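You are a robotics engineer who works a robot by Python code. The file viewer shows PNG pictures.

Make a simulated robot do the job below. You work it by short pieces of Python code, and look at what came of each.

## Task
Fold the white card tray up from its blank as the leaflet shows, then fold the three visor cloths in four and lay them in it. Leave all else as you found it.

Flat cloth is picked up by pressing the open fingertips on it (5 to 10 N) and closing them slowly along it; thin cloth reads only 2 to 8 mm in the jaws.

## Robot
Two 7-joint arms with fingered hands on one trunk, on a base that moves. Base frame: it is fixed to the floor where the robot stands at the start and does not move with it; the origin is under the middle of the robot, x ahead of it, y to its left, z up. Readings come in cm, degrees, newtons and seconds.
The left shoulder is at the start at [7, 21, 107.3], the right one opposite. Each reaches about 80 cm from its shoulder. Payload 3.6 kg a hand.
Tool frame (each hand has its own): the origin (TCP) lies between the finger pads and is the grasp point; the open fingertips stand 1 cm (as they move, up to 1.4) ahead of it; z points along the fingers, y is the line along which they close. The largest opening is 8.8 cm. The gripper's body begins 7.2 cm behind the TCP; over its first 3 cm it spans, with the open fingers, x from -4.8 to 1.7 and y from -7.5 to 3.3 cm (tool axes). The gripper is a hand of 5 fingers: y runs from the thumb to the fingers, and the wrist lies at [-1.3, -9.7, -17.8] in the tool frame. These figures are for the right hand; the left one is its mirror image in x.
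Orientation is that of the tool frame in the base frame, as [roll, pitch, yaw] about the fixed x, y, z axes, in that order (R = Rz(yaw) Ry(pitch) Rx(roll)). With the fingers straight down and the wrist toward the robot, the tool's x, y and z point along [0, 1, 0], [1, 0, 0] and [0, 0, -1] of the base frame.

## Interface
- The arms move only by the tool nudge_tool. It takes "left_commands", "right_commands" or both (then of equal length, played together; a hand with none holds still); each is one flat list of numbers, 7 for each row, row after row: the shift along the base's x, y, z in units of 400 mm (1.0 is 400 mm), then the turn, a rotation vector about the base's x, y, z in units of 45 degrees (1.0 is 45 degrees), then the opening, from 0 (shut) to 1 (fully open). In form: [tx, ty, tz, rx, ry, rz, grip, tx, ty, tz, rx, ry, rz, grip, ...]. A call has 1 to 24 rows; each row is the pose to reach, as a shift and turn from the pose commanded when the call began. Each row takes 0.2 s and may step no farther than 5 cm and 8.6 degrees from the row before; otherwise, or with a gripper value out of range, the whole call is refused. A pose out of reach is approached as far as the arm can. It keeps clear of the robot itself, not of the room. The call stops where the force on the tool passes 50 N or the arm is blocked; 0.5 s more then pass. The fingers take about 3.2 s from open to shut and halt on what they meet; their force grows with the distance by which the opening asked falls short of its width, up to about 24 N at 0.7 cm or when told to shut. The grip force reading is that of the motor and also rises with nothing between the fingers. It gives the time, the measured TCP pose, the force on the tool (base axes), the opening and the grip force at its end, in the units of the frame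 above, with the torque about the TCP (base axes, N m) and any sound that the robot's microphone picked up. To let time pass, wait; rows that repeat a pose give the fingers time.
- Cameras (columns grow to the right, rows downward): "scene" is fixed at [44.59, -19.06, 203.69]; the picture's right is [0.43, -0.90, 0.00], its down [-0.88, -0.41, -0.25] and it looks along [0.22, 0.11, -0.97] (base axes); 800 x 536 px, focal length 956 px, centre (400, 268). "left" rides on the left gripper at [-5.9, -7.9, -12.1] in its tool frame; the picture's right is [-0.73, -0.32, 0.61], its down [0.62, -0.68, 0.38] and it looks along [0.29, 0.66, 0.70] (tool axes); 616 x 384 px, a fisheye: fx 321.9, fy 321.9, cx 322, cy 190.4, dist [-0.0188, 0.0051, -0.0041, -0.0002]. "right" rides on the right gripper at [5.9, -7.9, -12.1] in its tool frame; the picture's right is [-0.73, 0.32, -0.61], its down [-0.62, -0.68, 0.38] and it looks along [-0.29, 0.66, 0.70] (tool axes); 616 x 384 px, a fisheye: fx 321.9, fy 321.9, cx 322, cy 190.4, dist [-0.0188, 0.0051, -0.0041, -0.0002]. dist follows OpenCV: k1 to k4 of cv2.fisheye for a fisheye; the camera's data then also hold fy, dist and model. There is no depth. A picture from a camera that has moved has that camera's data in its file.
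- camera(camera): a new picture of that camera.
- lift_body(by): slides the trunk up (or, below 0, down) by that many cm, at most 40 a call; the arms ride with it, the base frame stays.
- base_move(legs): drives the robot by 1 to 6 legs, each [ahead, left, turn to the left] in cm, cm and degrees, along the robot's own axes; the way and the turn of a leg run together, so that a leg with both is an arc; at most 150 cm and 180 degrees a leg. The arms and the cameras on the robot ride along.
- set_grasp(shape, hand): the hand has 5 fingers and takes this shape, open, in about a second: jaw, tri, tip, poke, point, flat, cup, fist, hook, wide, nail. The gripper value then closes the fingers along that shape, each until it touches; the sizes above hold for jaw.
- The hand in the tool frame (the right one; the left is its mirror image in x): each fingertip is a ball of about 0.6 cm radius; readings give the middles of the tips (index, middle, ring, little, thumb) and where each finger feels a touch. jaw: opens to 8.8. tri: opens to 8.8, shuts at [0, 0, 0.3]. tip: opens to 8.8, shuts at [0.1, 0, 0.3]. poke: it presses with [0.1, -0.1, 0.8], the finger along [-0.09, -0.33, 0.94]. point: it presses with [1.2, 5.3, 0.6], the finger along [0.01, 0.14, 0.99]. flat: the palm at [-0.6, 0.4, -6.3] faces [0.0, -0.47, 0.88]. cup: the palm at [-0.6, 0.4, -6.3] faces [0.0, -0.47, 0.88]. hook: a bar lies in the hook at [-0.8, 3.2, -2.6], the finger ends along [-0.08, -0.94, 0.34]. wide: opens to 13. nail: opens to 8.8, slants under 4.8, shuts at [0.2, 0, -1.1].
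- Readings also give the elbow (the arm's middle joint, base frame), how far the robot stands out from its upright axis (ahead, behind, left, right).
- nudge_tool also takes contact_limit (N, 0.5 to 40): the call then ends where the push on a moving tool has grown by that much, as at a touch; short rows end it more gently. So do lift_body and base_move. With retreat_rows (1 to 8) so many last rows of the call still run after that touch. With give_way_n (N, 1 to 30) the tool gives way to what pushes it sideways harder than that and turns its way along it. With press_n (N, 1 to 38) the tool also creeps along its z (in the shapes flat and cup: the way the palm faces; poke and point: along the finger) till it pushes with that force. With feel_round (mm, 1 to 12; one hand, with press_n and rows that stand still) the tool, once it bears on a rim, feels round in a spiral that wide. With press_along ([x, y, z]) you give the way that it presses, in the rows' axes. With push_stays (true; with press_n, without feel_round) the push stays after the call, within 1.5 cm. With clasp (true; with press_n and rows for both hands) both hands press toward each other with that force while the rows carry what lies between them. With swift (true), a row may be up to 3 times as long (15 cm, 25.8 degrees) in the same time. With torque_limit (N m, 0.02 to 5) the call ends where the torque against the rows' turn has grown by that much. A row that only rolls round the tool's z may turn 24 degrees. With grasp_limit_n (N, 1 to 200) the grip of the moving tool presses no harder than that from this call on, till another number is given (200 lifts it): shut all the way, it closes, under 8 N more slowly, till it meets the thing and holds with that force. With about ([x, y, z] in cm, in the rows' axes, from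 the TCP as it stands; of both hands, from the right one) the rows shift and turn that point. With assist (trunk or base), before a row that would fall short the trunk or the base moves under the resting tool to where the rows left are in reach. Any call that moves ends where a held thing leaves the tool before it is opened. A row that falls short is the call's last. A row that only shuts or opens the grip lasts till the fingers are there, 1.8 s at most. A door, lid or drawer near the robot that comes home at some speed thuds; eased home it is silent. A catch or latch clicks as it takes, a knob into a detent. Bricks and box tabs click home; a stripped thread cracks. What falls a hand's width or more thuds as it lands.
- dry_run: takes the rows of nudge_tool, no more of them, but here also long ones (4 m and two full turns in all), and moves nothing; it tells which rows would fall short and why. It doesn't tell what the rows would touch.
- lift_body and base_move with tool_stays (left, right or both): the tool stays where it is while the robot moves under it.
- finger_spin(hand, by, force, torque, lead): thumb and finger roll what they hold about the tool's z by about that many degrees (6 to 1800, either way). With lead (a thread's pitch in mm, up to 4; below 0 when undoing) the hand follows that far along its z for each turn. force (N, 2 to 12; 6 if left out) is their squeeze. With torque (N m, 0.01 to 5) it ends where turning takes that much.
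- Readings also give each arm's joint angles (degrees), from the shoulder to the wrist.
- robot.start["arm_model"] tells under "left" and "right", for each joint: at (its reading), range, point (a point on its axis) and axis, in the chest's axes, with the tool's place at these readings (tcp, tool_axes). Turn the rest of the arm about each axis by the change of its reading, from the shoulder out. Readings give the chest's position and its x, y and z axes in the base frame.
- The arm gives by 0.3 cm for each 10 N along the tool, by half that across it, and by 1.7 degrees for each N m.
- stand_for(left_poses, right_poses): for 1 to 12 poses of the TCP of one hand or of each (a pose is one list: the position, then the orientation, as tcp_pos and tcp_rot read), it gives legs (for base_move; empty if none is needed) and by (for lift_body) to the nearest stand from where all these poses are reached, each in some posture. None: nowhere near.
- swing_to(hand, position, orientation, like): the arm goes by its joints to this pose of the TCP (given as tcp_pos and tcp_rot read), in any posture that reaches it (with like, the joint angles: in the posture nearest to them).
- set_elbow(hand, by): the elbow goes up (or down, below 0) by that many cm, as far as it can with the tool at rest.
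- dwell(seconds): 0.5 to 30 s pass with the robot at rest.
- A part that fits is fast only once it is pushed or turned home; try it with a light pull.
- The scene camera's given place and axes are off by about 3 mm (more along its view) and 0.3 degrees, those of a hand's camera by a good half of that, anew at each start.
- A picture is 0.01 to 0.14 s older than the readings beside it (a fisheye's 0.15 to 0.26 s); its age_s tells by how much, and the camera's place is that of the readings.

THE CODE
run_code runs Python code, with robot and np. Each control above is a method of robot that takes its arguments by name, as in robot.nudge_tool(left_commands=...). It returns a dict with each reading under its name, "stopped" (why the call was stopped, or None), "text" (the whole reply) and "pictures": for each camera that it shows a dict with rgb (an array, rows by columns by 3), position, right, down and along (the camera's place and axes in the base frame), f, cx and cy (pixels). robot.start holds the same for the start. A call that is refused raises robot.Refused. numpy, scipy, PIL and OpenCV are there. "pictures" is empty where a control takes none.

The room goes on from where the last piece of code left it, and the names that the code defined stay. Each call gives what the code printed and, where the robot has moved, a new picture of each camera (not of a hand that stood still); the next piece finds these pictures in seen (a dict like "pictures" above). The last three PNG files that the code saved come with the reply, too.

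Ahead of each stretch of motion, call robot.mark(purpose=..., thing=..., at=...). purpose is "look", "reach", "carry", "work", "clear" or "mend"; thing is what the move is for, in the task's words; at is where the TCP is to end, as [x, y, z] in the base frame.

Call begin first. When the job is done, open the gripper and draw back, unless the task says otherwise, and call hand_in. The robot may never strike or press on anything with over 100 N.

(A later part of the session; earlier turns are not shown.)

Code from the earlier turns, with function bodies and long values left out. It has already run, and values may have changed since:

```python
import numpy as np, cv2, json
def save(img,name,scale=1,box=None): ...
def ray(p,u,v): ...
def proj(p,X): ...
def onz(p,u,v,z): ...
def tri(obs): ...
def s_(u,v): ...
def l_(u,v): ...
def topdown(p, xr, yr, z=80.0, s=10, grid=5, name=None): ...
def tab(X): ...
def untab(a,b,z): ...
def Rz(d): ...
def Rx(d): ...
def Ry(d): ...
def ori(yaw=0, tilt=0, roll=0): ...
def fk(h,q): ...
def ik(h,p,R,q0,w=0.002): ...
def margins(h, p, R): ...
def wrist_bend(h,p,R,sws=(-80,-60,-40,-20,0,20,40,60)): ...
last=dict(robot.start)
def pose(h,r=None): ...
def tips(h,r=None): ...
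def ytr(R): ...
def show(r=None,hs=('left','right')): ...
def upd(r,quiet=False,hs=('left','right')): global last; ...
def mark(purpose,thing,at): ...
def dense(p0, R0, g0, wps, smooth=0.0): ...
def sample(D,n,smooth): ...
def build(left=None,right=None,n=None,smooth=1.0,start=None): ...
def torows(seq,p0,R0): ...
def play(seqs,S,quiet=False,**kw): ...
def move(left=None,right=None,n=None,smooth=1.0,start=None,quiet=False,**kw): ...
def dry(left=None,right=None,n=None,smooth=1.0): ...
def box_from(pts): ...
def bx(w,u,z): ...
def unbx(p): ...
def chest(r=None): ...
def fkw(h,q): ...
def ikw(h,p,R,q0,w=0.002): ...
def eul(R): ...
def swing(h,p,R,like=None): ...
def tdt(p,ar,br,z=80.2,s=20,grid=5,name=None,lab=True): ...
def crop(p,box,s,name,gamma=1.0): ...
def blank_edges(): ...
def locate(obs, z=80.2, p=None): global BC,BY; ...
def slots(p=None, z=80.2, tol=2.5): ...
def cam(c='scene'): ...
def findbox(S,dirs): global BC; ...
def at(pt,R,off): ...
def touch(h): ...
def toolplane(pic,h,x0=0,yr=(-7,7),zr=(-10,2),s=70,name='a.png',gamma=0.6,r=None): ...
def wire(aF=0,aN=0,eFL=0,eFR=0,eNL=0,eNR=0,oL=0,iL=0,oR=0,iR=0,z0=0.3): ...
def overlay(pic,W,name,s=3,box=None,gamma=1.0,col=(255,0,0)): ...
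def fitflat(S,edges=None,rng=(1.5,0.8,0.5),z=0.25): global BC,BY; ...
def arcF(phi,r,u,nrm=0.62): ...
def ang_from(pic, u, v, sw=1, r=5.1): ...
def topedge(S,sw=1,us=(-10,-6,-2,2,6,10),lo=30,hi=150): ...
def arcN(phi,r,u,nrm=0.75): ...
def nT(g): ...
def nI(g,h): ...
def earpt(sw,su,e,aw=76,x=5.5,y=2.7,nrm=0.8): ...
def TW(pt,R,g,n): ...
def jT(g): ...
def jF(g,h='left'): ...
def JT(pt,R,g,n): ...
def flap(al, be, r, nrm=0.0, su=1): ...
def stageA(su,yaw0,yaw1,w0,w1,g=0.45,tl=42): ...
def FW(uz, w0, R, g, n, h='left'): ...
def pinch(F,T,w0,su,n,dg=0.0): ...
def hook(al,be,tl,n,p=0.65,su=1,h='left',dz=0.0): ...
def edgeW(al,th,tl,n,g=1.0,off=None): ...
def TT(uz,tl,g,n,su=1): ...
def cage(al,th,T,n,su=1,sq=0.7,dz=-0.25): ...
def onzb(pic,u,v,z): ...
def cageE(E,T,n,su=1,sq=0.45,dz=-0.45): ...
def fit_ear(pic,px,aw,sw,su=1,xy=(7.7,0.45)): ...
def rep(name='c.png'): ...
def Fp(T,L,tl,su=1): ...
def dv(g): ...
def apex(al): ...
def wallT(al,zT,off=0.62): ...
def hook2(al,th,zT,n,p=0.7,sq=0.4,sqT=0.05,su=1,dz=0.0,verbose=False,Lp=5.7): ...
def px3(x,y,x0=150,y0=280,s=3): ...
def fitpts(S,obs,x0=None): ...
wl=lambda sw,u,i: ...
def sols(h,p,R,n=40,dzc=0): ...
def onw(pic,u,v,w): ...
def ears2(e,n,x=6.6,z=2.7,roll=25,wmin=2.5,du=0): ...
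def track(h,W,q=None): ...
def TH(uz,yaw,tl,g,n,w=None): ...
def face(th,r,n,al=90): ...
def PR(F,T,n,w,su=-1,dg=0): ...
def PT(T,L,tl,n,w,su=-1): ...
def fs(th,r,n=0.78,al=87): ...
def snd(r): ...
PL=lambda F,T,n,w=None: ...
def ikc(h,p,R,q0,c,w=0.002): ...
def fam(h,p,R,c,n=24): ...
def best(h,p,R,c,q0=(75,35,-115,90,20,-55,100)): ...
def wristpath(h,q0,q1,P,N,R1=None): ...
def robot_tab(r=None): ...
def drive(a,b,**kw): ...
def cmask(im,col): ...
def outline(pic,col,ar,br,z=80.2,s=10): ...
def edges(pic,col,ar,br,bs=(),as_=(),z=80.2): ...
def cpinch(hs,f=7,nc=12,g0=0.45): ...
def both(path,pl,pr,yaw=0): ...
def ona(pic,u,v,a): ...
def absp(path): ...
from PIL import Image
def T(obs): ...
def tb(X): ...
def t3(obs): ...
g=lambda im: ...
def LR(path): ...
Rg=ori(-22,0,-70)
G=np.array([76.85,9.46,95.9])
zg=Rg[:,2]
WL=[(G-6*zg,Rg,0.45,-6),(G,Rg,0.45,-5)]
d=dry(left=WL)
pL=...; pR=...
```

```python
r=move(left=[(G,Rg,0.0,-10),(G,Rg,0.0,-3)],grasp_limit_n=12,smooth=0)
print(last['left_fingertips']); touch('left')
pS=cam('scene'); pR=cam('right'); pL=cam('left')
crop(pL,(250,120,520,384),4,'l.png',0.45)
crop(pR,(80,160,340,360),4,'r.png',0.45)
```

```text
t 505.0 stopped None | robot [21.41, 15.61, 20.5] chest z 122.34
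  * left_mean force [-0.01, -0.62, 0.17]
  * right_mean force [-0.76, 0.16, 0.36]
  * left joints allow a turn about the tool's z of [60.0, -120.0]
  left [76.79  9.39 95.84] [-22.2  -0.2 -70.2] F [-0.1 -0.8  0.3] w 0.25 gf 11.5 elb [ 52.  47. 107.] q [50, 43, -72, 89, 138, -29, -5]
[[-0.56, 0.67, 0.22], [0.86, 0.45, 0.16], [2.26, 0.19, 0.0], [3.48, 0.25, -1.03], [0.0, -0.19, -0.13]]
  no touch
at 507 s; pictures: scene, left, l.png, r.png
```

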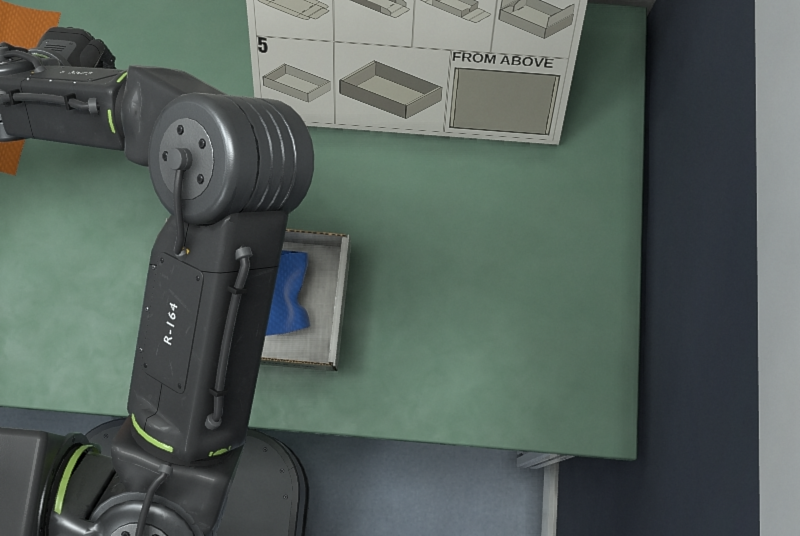

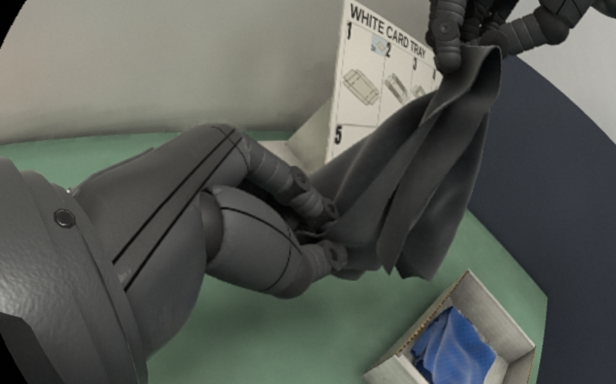

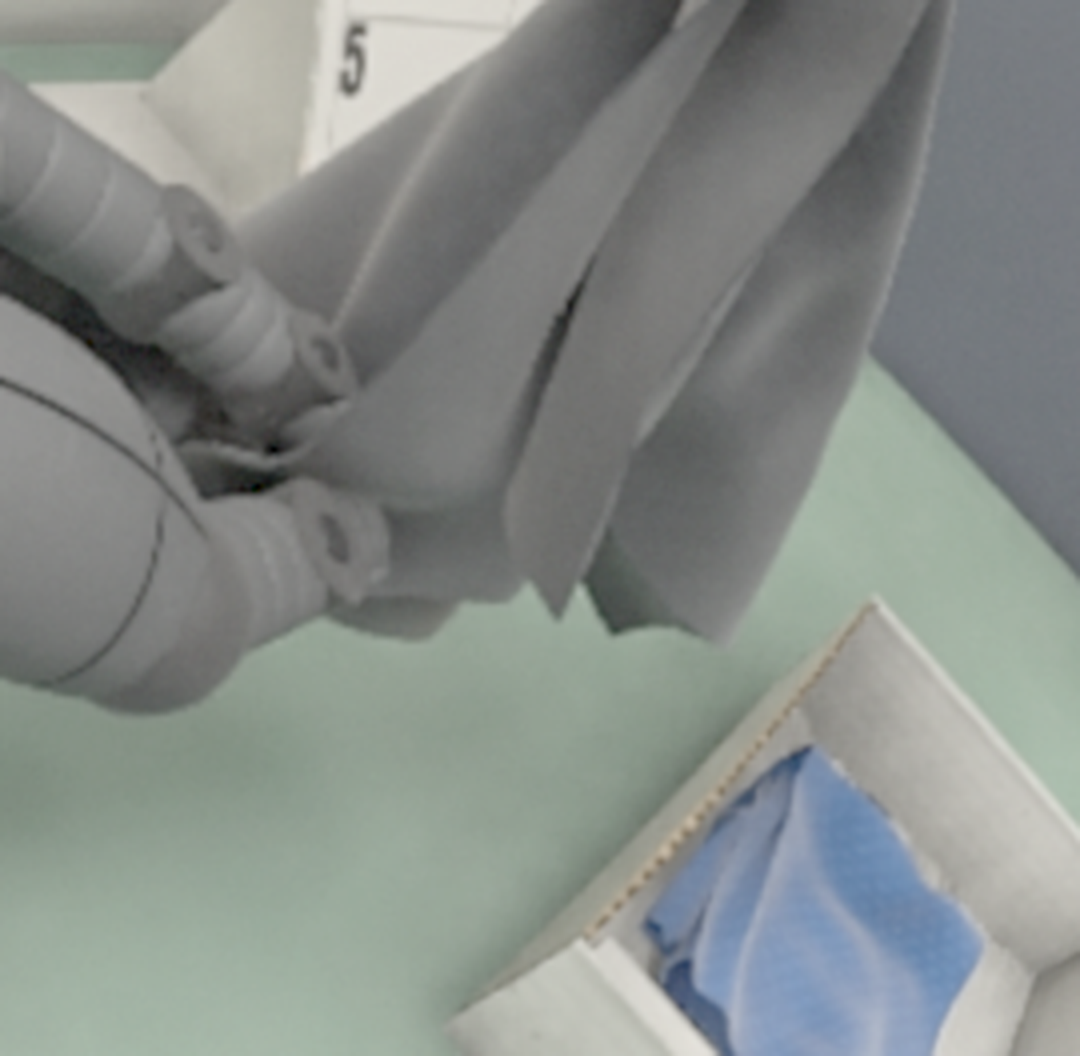

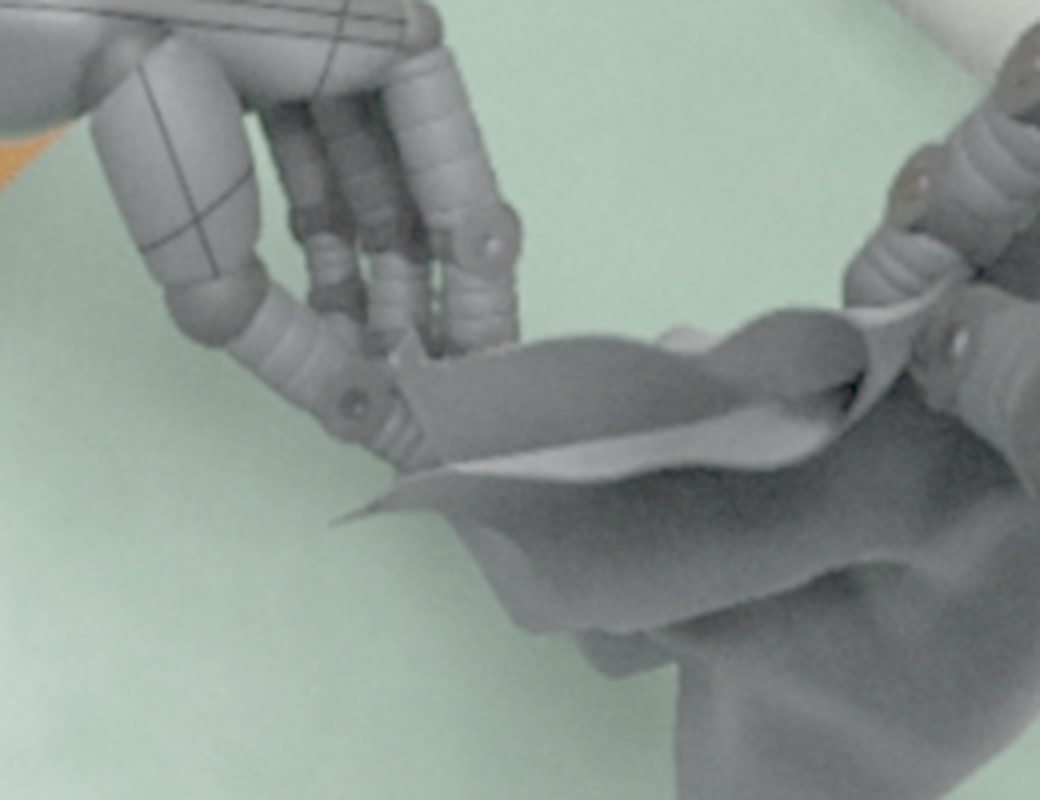

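```python
pr,Rr=pose('right')
WL=[(np.array([77.3,13.5,99.5]),ori(-18,0,-62),0.0,-4),(np.array([77.6,15.3,103.5]),ori(-14,0,-54),0.0,-3),(np.array([77.6,15.3,104]),ori(-13,0,-52),0.0,-6)]
WR=[(pr+[0,0,-0.5],Rr,0.0,-4),(pr+[0,0,-1],Rr,0.0,-3),(pr+[0,-1,-0.5],Rr,0.6,-6)]
WL2=[(np.array([78,14,109]),ori(-6,0,-42),0.0,-6),(np.array([78,12,114]),ori(0,0,-32),0.0,-8)]
WR2=[(np.array([78,-2,106]),ori(0,0,18),0.6,-6),(np.array([78,-5,97]),ori(0,0,50),0.6,-8)]
track('left',WL+WL2); track('right',WR+WR2)
d=dry(left=WL+WL2,right=WR+WR2)
if d['text'].startswith('every'):
    mark('mend','black visor cloth',(78,12,114))
    r=move(left=WL,right=WR)
    pS=cam('scene'); pR=cam('right'); pL=cam('left')
    Image.fromarray(g(np.vstack([pL['rgb'],pR['rgb']]))).resize((924,1152)).save('h.png')
```

```text
[ 62.  52. -81.  98. 128. -24.   9.] 0.02 [ 51.  51. 113.]
[ 77.  57. -91. 106. 108. -22.  35.] 0.05 [ 51.  52. 118.]
[ 81.  57. -94. 108. 101. -21.  43.] 0.02 [ 51.  53. 119.]
[ 88.  55. -90. 115.  72. -38.  77.] 0.04 [ 53.  52. 122.]
[ 99.  47. -89. 116.  69. -56.  89.] 0.01 [ 55.  49. 126.]
[ 123.   14. -127.  107.   73.  -56.  100.] 0.0 [ 59. -19. 138.]
[ 123.   14. -127.  107.   72.  -55.  100.] 0.0 [ 59. -19. 137.]
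[ 124.   16. -127.  108.   73.  -55.   99.] 0.0 [ 59. -20. 138.]
[ 123.   40. -130.  117.   63.  -41.   99.] 0.01 [ 55. -32. 134.]
[  83.   60. -110.  110.   40.  -11.  104.] 0.05 [ 50. -39. 119.]
27 rows: every row is in reach
left fingertips at the last pose, as now bent (base frame): [[69.6, 38.3, 114.1], [69.0, 39.5, 113.4], [68.2, 40.6, 112.8], [67.9, 42.1, 113.0], [68.6, 38.6, 113.9]]
right fingertips at the last pose, as now bent (base frame): [[75.1, 23.6, 97.4], [75.9, 22.7, 96.0], [75.6, 21.6, 95.1], [76.3, 20.0, 94.9], [75.2, 22.6, 96.9]]
t 510.2 stopped None | robot [21.41, 15.61, 20.5] chest z 122.17
  * left joints allow a turn about the tool's z of [0.0, 0.0]
  * right joints allow a turn about the tool's z of [80.0, -130.0]
  left [ 77.7   15.36 103.98] [-13.    0.3 -51.9] F [-0.3 -1.1 -1. ] w 0.19 gf 12.0 elb [ 52.  52. 121.] q [89, 57, -103, 108, 106, -17, 41]
  right [ 78.02   4.99 105.48] [-0.  -0.   0.2] F [-0.4  0.4 -0.2] w 5.21 gf 0.0 elb [ 58. -20. 138.] q [124, 16, -127, 109, 72, -56, 99]
at 513 s; pictures: scene, right, left, h.png
```

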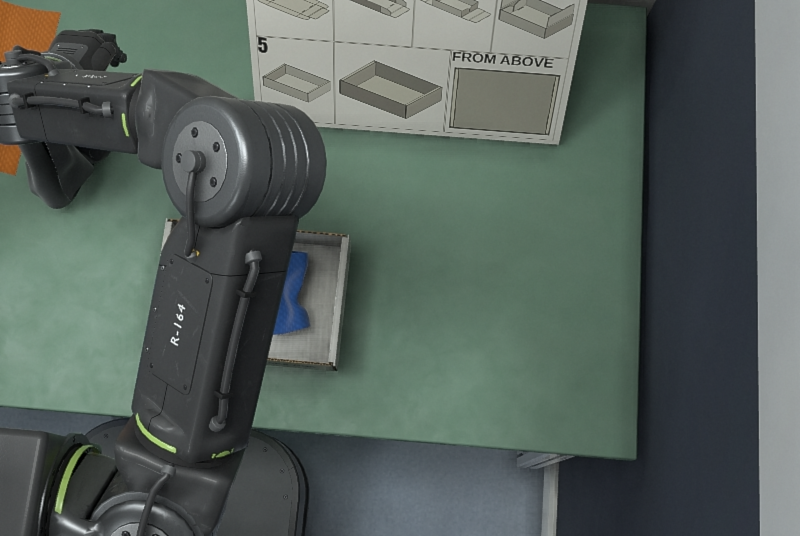

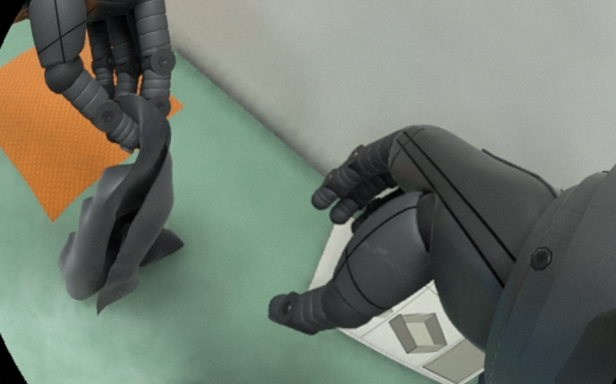

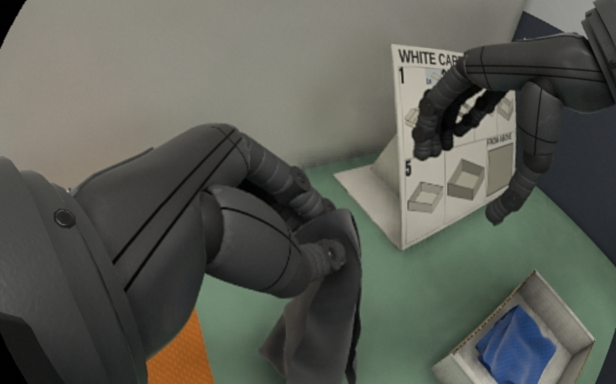

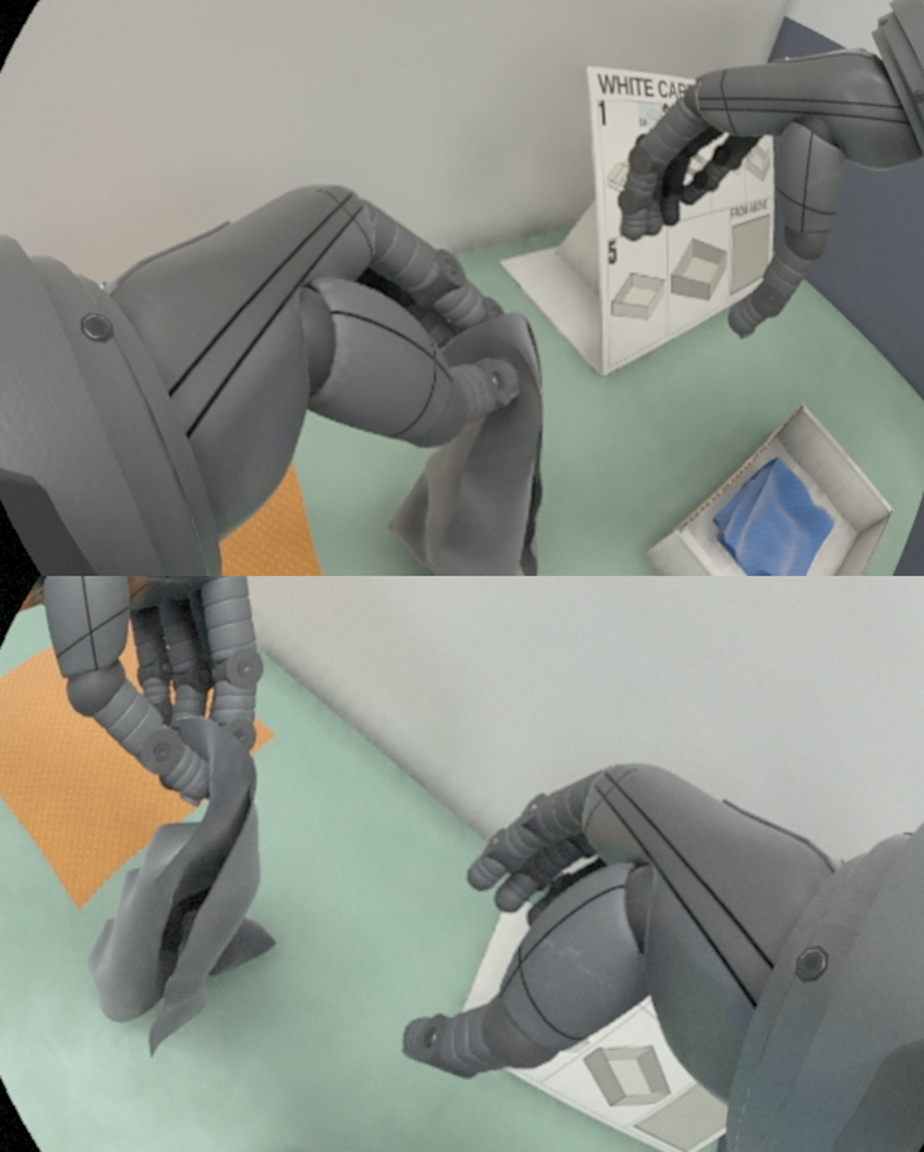

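```python
WL2=[(np.array([78,14.5,109]),ori(-7,0,-44),0.0,-6),(np.array([78,13,114.5]),ori(0,0,-34),0.0,-8)]
WR2=[(np.array([78,-1,104]),ori(0,0,20),0.55,-6),(np.array([77,-3,97]),ori(0,0,50),0.5,-8)]
d=dry(left=WL2,right=WR2)
if d['text'].startswith('every'):
    r=move(left=WL2,right=WR2)
    pS=cam('scene'); pR=cam('right'); pL=cam('left')
    Image.fromarray(g(np.vstack([pL['rgb'],pR['rgb']]))).resize((924,1152)).save('h.png')
```

```text
14 rows: every row is in reach
left fingertips at the last pose, as now bent (base frame): [[69.2, 39.2, 114.6], [68.6, 40.3, 113.9], [67.8, 41.4, 113.2], [67.4, 42.9, 113.4], [68.3, 39.5, 114.5]]
right fingertips at the last pose, as now bent (base frame): [[75.9, 25.9, 97.2], [76.2, 25.1, 96.1], [76.6, 24.0, 95.1], [77.2, 22.6, 95.0], [69.9, 23.3, 96.8]]
t 517.5 stopped None | robot [21.41, 15.61, 20.5] chest z 122.28
  * left joints allow a turn about the tool's z of [30.0, -110.0]
  * right joints allow a turn about the tool's z of [150.0, -120.0]
  left [ 77.96  12.94 114.51] [ -0.2  -0.2 -33.8] F [ 0.2 -0.8 -1.4] w 0.19 gf 12.3 elb [ 53.  49. 132.] q [117, 48, -110, 117, 75, -42, 92]
  right [76.99 -2.96 96.97] [-0.  -0.3 49.5] F [-1.6 -2.3 -1. ] w 4.43 gf 0.0 elb [ 51. -39. 119.] q [84, 58, -111, 114, 26, -15, 118]
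at 518 s; pictures: scene, right, left, h.png
```

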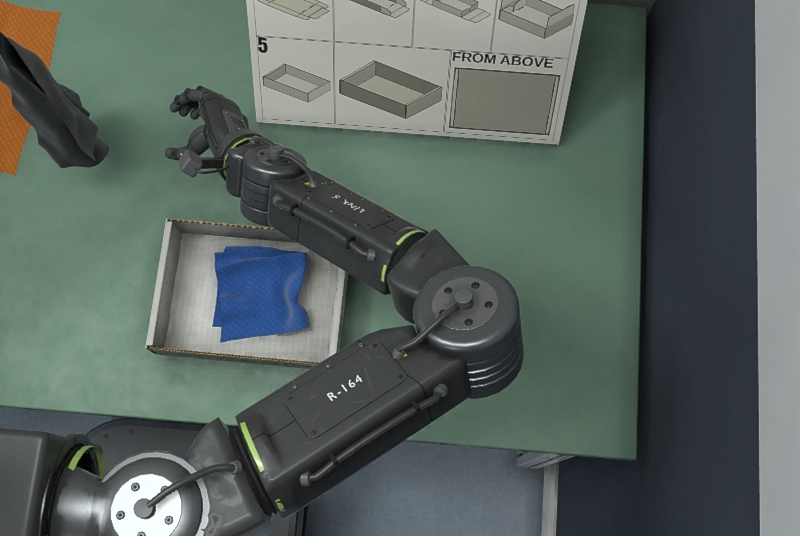

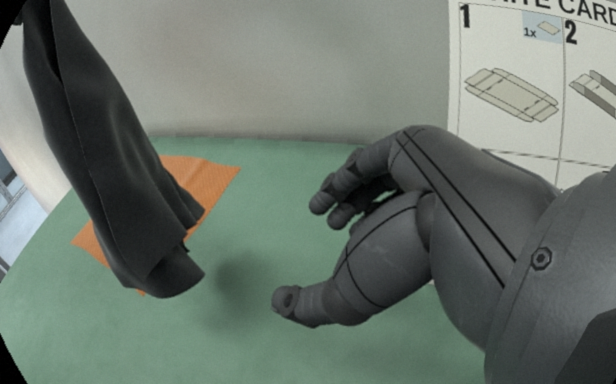

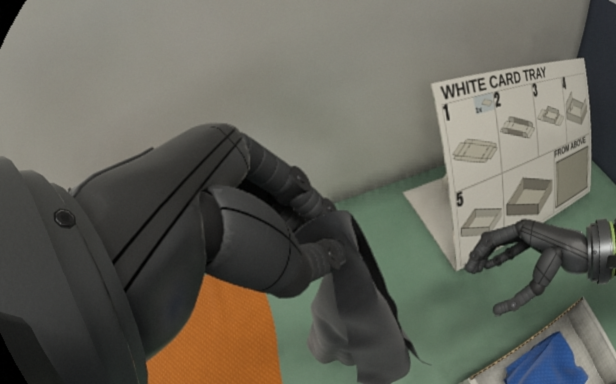

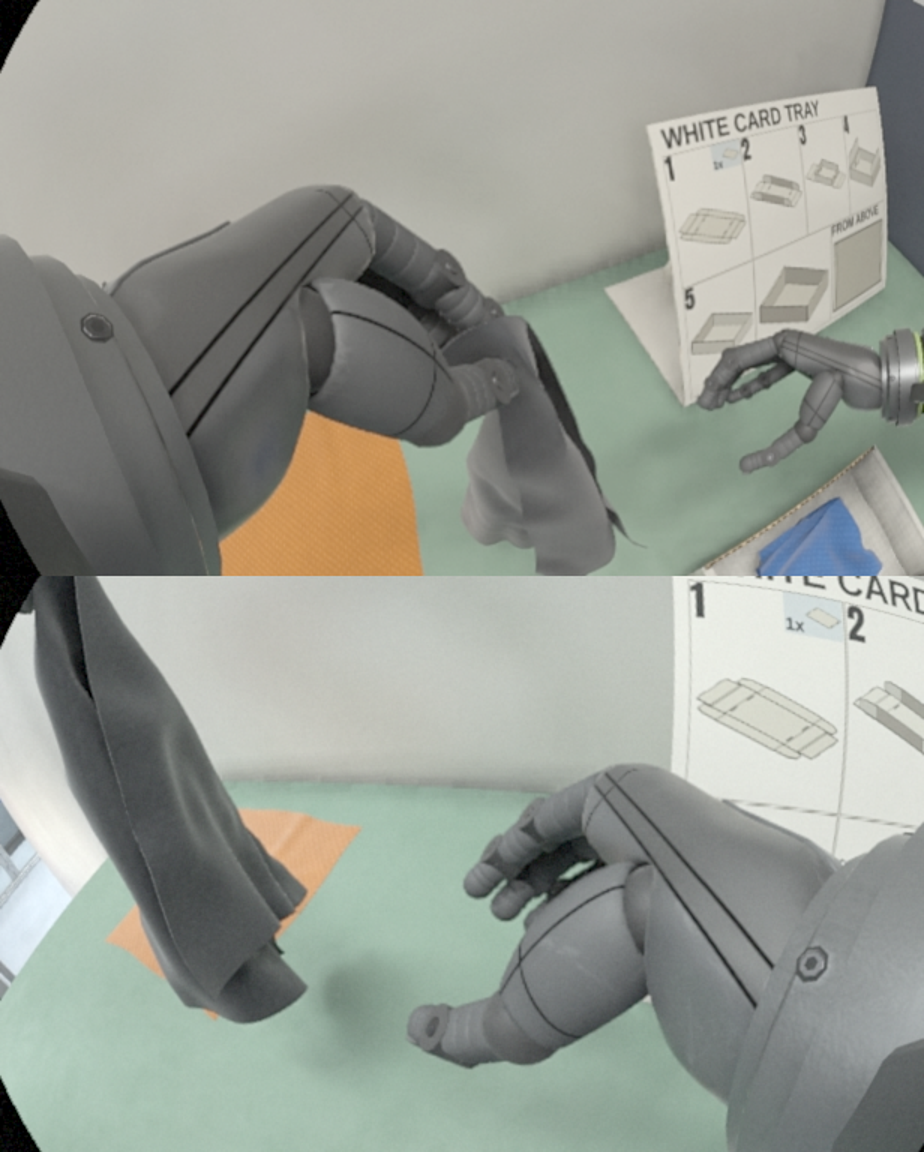

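```python
pS=cam('scene'); pR=cam('right'); pL=cam('left')
crop(pL,(340,260,460,384),8,'l.png',0.45)
crop(pR,(60,150,230,320),6,'r.png',0.4)
crop(pS,(0,40,130,180),7,'s.png',0.45)
```

```text
at 518 s; pictures: l.png, r.png, s.png
```

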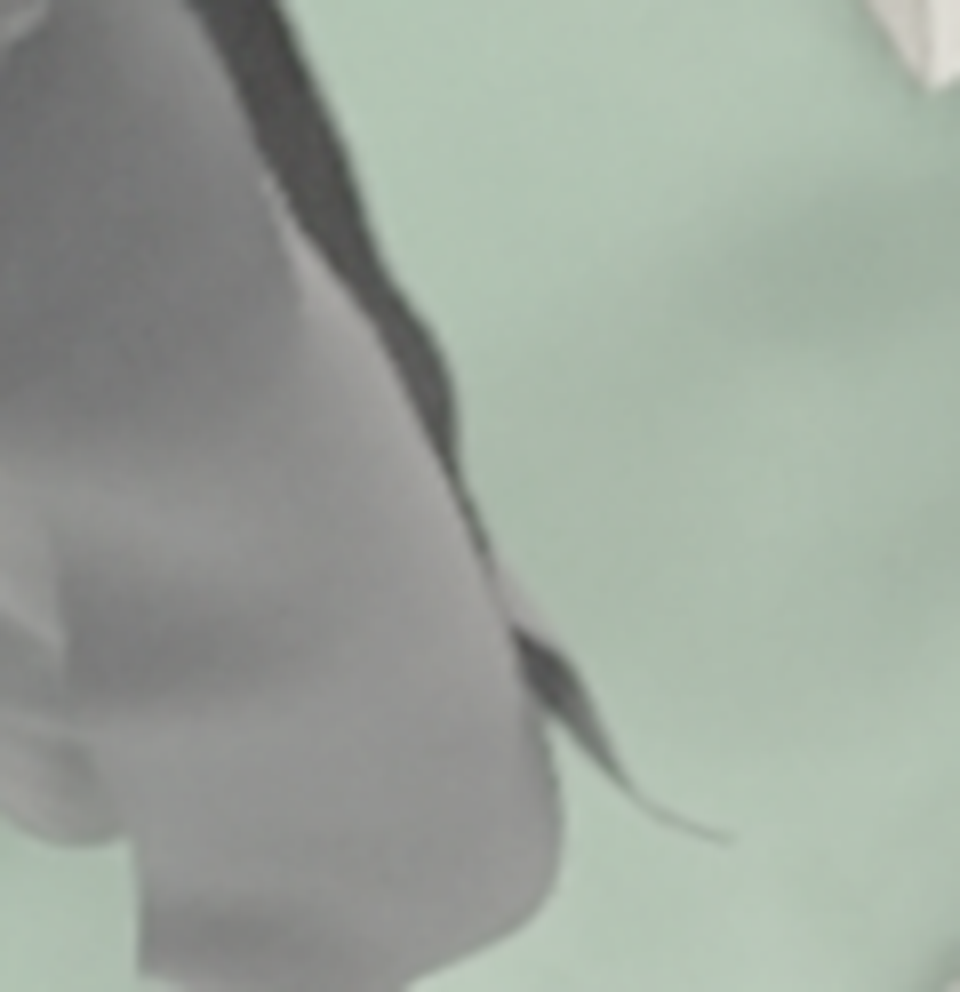

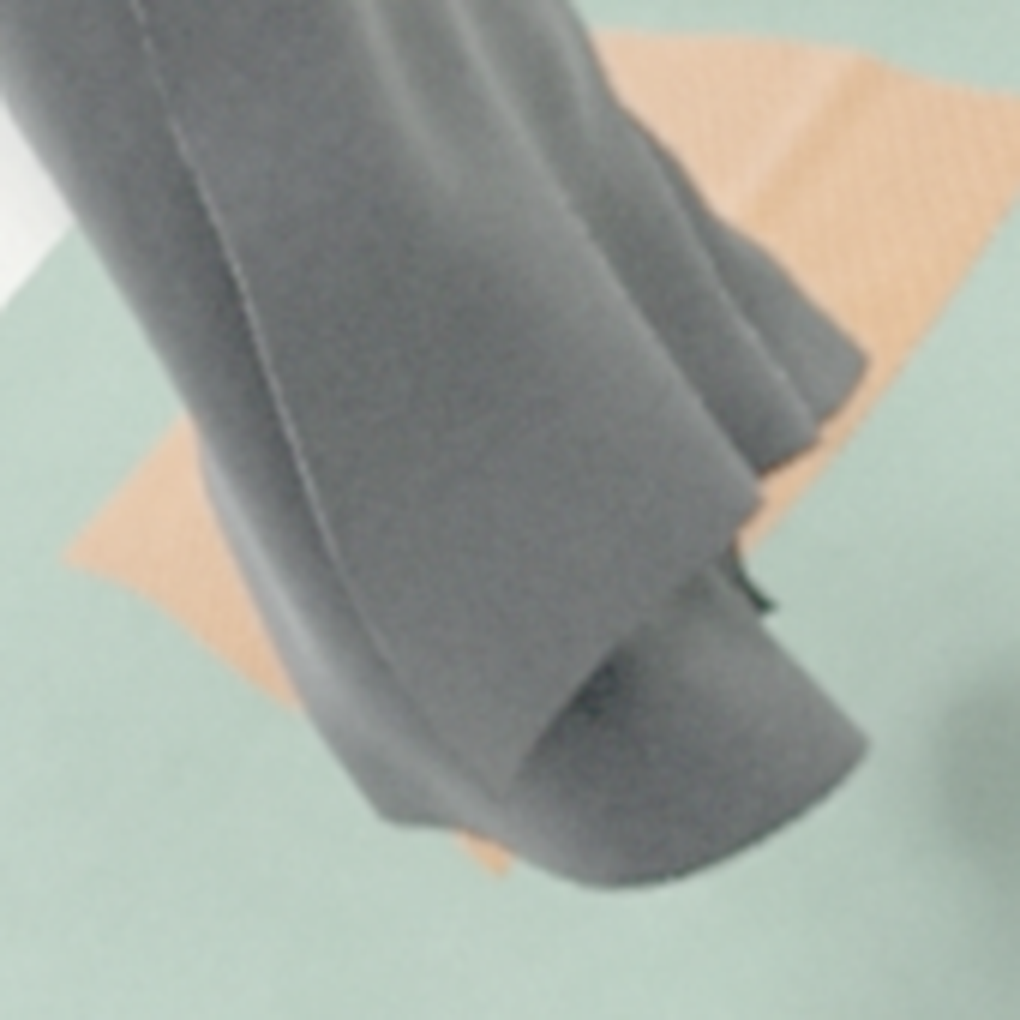

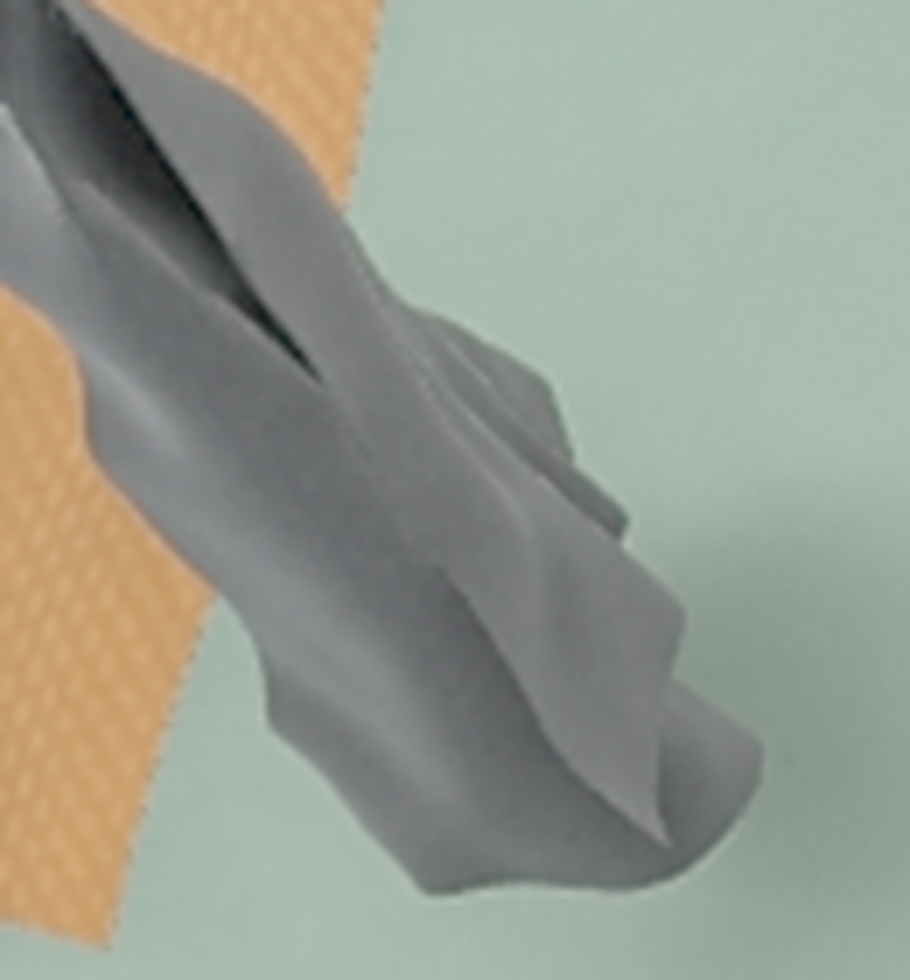

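```python
C,e=t3([(pL,431.9,365),(pR,144.2,282.8),(pS,95.3,161.1)]); print(C,e)
C2,e=t3([(pL,431.9,365),(pR,144.2,282.8)]); print(C2,e)
E1,e=t3([(pR,187.5,232.8),(pS,98,127.9)]); print('lower edge end',E1,e)
E2,e=t3([(pR,115.8,243.3),(pS,545/7,40+735/7)]); print('upper edge',E2,e)
E3,e=t3([(pR,100,190),(pS,445/7,40+570/7)]); print('upper edge2',E3,e)
F,e=t3([(pR,60+620/6,150+888/6),(pS,690/7,40+870/7)]); print('flute below',F,e)
F2,e=t3([(pR,60+390/6,150+820/6),(pS,430/7,40+892/7),(pL,340+142/8,260+975/8)]); print('other corner',F2,e)
# the flute behind the corner, along the same ray of the left camera
for z in (86,88,90,92): print(z,np.round(tab(onz(pL,340+563/8,260+840/8,z)),1))
```

```text
[72.5   6.11 96.27] [0.15, 0.1, 0.05]
[72.49  6.13 96.27] [0.12, 0.12]
lower edge end [77.51  7.01 94.72] [0.12, 0.12]
upper edge [73.46  7.59 98.59] [0.09, 0.09]
upper edge2 [ 75.2    8.76 101.07] [0.18, 0.18]
flute below [72.94  6.49 93.86] [0.07, 0.07]
other corner [73.47 12.74 91.34] [0.78, 0.76, 0.99]
86 [74.4  5.9 86. ]
88 [74.2  6.3 88. ]
90 [74.   6.7 90. ]
92 [73.8  7.1 92. ]
at 518 s; pictures: none, as the robot has not moved
```

```python
c=chest()[0]; qR=last['right_joint angles']; qL=last['left_joint angles']
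for ly in (0,15,25,35):
    print('left yaw',ly,best('left',(78,13,114.5),ori(ly,0,-34),c,qL),best('left',(83,9,114.5),ori(ly,0,-34),c,qL))
    for rl in (60,75,90):
        Rr=ori(-73+ly,0,rl)
        print('    right roll',rl,np.round(Rr[:,2],2),best('right',(74.5,7,96.8),Rr,c,qR),best('right',(80,2.5,96.8),Rr,c,qR))
```

```text
left yaw 0 ([117, 47, -111, 116, 74, -42, 92], 0.0) ([113, 36, -109, 102, 78, -40, 89], 0.0)
    right roll 60 [ 0.83  0.25 -0.5 ] ([-3, -18, -38, 110, -69, -73, 119], 0.0) ([5, -13, -30, 107, -58, -71, 117], 0.0)
    right roll 75 [ 0.92  0.28 -0.26] ([-4, -11, -41, 107, -77, -66, 141], 0.0) ([4, -6, -34, 105, -66, -63, 139], 0.0)
    right roll 90 [ 0.96  0.29 -0.  ] ([-3, -6, -43, 101, -90, -62, 166], 0.0) ([3, -3, -36, 98, -82, -57, 165], 0.0)
left yaw 15 ([117, 44, -109, 121, 62, -55, 117], 0.0) ([115, 34, -109, 107, 64, -51, 115], 0.0)
    right roll 60 [ 0.73  0.46 -0.5 ] ([-3, -8, -37, 118, -50, -67, 108], 0.0) ([5, -4, -28, 114, -39, -65, 106], 0.0)
    right roll 75 [ 0.82  0.51 -0.26] ([-3, 1, -41, 115, -59, -57, 134], 0.0) ([6, 8, -37, 112, -47, -56, 135], 0.0)
    right roll 90 [ 0.85  0.53 -0.  ] ([-8, -2, -37, 109, -81, -42, 160], 0.0) ([-3, -3, -26, 105, -72, -33, 155], 0.0)
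left yaw 25 ([128, 37, -121, 122, 61, -56, 135], 0.0) ([120, 29, -115, 108, 63, -56, 130], 0.0)
    right roll 60 [ 0.64  0.58 -0.5 ] ([-2, -3, -34, 122, -36, -63, 101], 0.0) ([5, 0, -26, 117, -25, -60, 96], 0.0)
    right roll 75 [ 0.72  0.65 -0.26] ([3, 13, -45, 119, -46, -56, 135], 0.0) ([16, 24, -48, 114, -35, -56, 144], 0.0)
    right roll 90 [ 0.74  0.67 -0.  ] ([-10, -1, -31, 112, -69, -27, 150], 0.0) ([-2, 5, -26, 107, -56, -25, 147], 0.0)
left yaw 35 ([133, 30, -125, 122, 63, -61, 148], 0.0) ([128, 21, -123, 108, 66, -58, 144], 0.0)
    right roll 60 [ 0.53  0.68 -0.5 ] ([-1, 1, -31, 124, -21, -59, 91], 0.0) ([11, 15, -31, 117, -10, -58, 101], 0.0)
    right roll 75 [ 0.59  0.76 -0.26] ([17, 28, -58, 120, -35, -56, 146], 0.0) ([22, 33, -53, 114, -27, -48, 147], 0.0)
    right roll 90 [ 0.62  0.79 -0.  ] ([-5, 10, -34, 113, -54, -25, 147], 0.0) ([3, 16, -30, 107, -44, -21, 147], 0.0)
at 518 s; pictures: none, as the robot has not moved
```

```python
WL=[(np.array([82.5,9.5,114.5]),ori(30,0,-34),0.0,-14)]
Rg=ori(-43,0,70)
WR=[(np.array([76.8,-4.5,99.3]),Rg,0.22,-14)]
track('right',WR)
d=dry(left=WL,right=WR)
if d['text'].startswith('every'):
    mark('mend','black visor cloth',(82.5,2,96.7))
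    r=move(left=WL,right=WR)
    pS=cam('scene'); pR=cam('right'); pL=cam('left')
    Image.fromarray(g(np.vstack([pL['rgb'],pR['rgb']]))).resize((924,1152)).save('h.png')
```

```text
[ 52.  55. -87. 128. -21. -65. 170.] 0.04 [ 48. -37. 110.]
14 rows: every row is in reach
left fingertips at the last pose, as now bent (base frame): [[74.7, 38.0, 114.6], [73.7, 38.7, 113.8], [72.4, 39.2, 113.2], [71.3, 40.4, 113.4], [73.8, 37.9, 114.5]]
right fingertips at the last pose, as now bent (base frame): [[76.2, 22.1, 99.7], [76.0, 21.7, 98.4], [75.8, 20.9, 97.2], [75.3, 19.9, 96.3], [70.9, 24.2, 99.3]]
t 520.9 stopped None | robot [21.41, 15.61, 20.5] chest z 122.15
  * left joints allow a turn about the tool's z of [180.0, -110.0]
  * right joints allow a turn about the tool's z of [60.0, -200.0]
  left [ 82.5    9.53 114.52] [ 30.2   0.2 -33.9] F [ 0.6 -1.3 -1.6] w 0.19 gf 11.6 elb [ 58.  41. 134.] q [117, 30, -109, 110, 60, -66, 133]
  right [76.75 -4.57 99.38] [-43.3   0.3  70.4] F [-2.8 -1.8  0.3] w 1.74 gf 0.1 elb [ 46. -37. 106.] q [37, 54, -70, 129, -22, -63, 161]
at 522 s; pictures: scene, right, left, h.png
```

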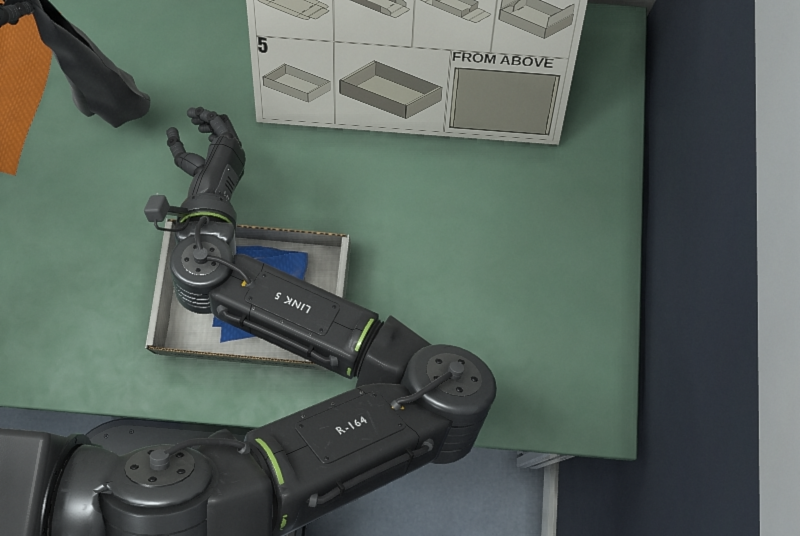

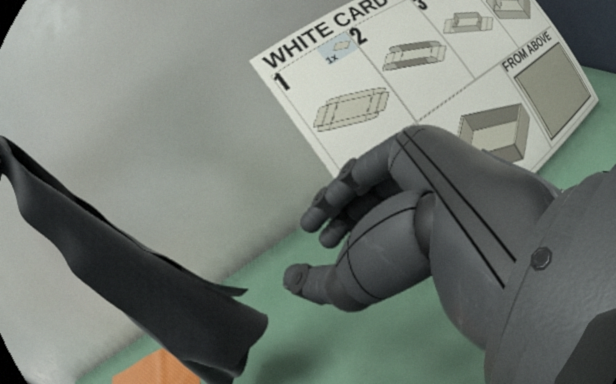

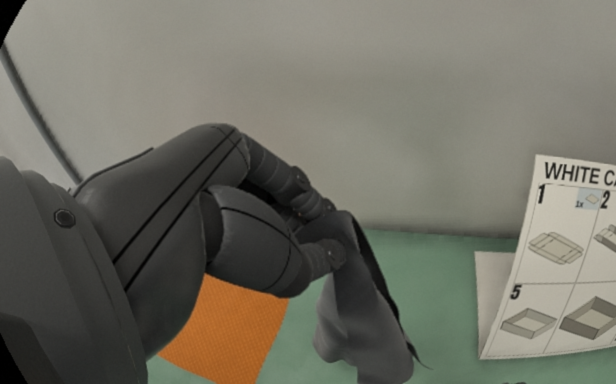

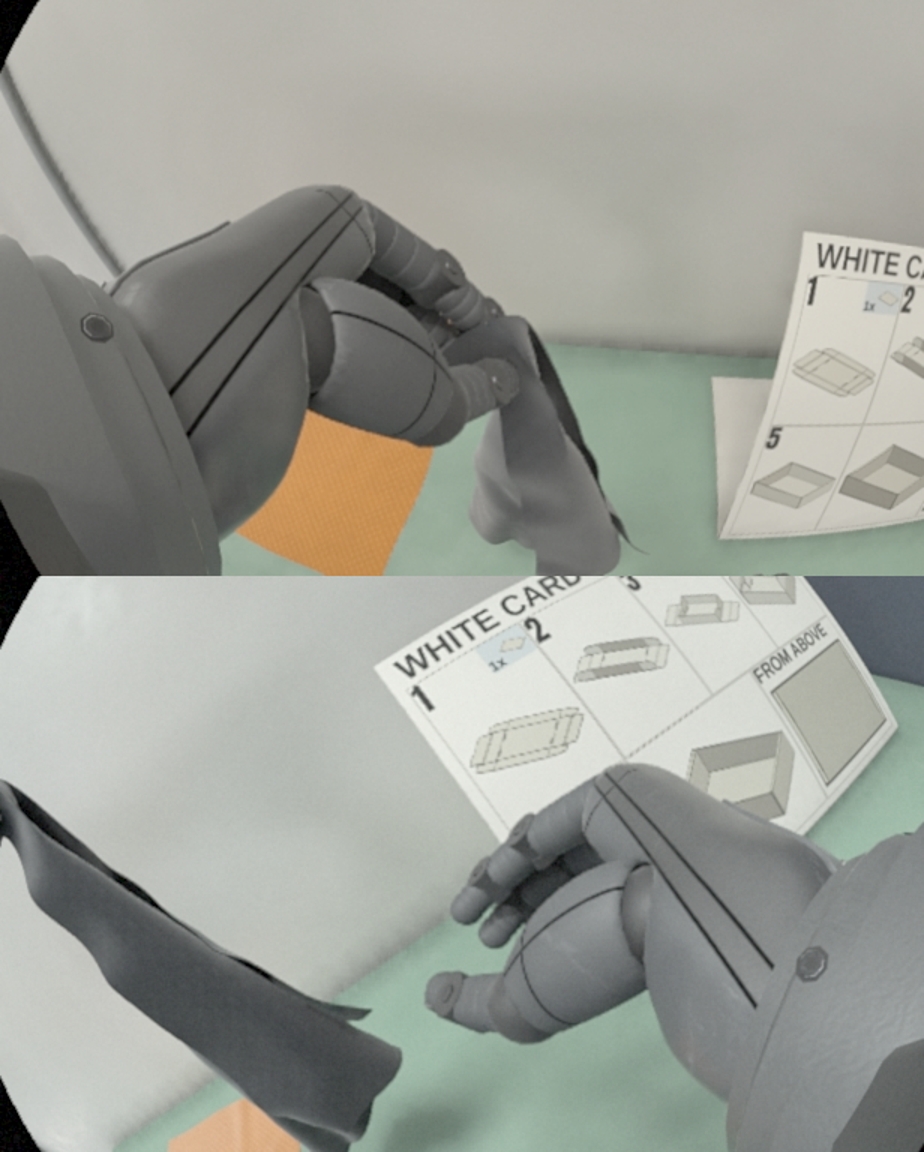

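```python
pS=cam('scene'); pR=cam('right'); pL=cam('left')
crop(pL,(340,260,460,384),8,'l.png',0.45)
crop(pR,(150,230,330,384),6,'r.png',0.4)
crop(pS,(50,20,190,140),7,'s.png',0.45)
print(last['right_fingertips'])
```

```text
[[0.48, 1.47, 0.31], [-0.91, 1.52, 0.39], [-2.25, 1.59, -0.05], [-3.61, 1.92, -0.98], [0.0, -1.56, 0.24]]
at 522 s; pictures: l.png, r.png, s.png
```

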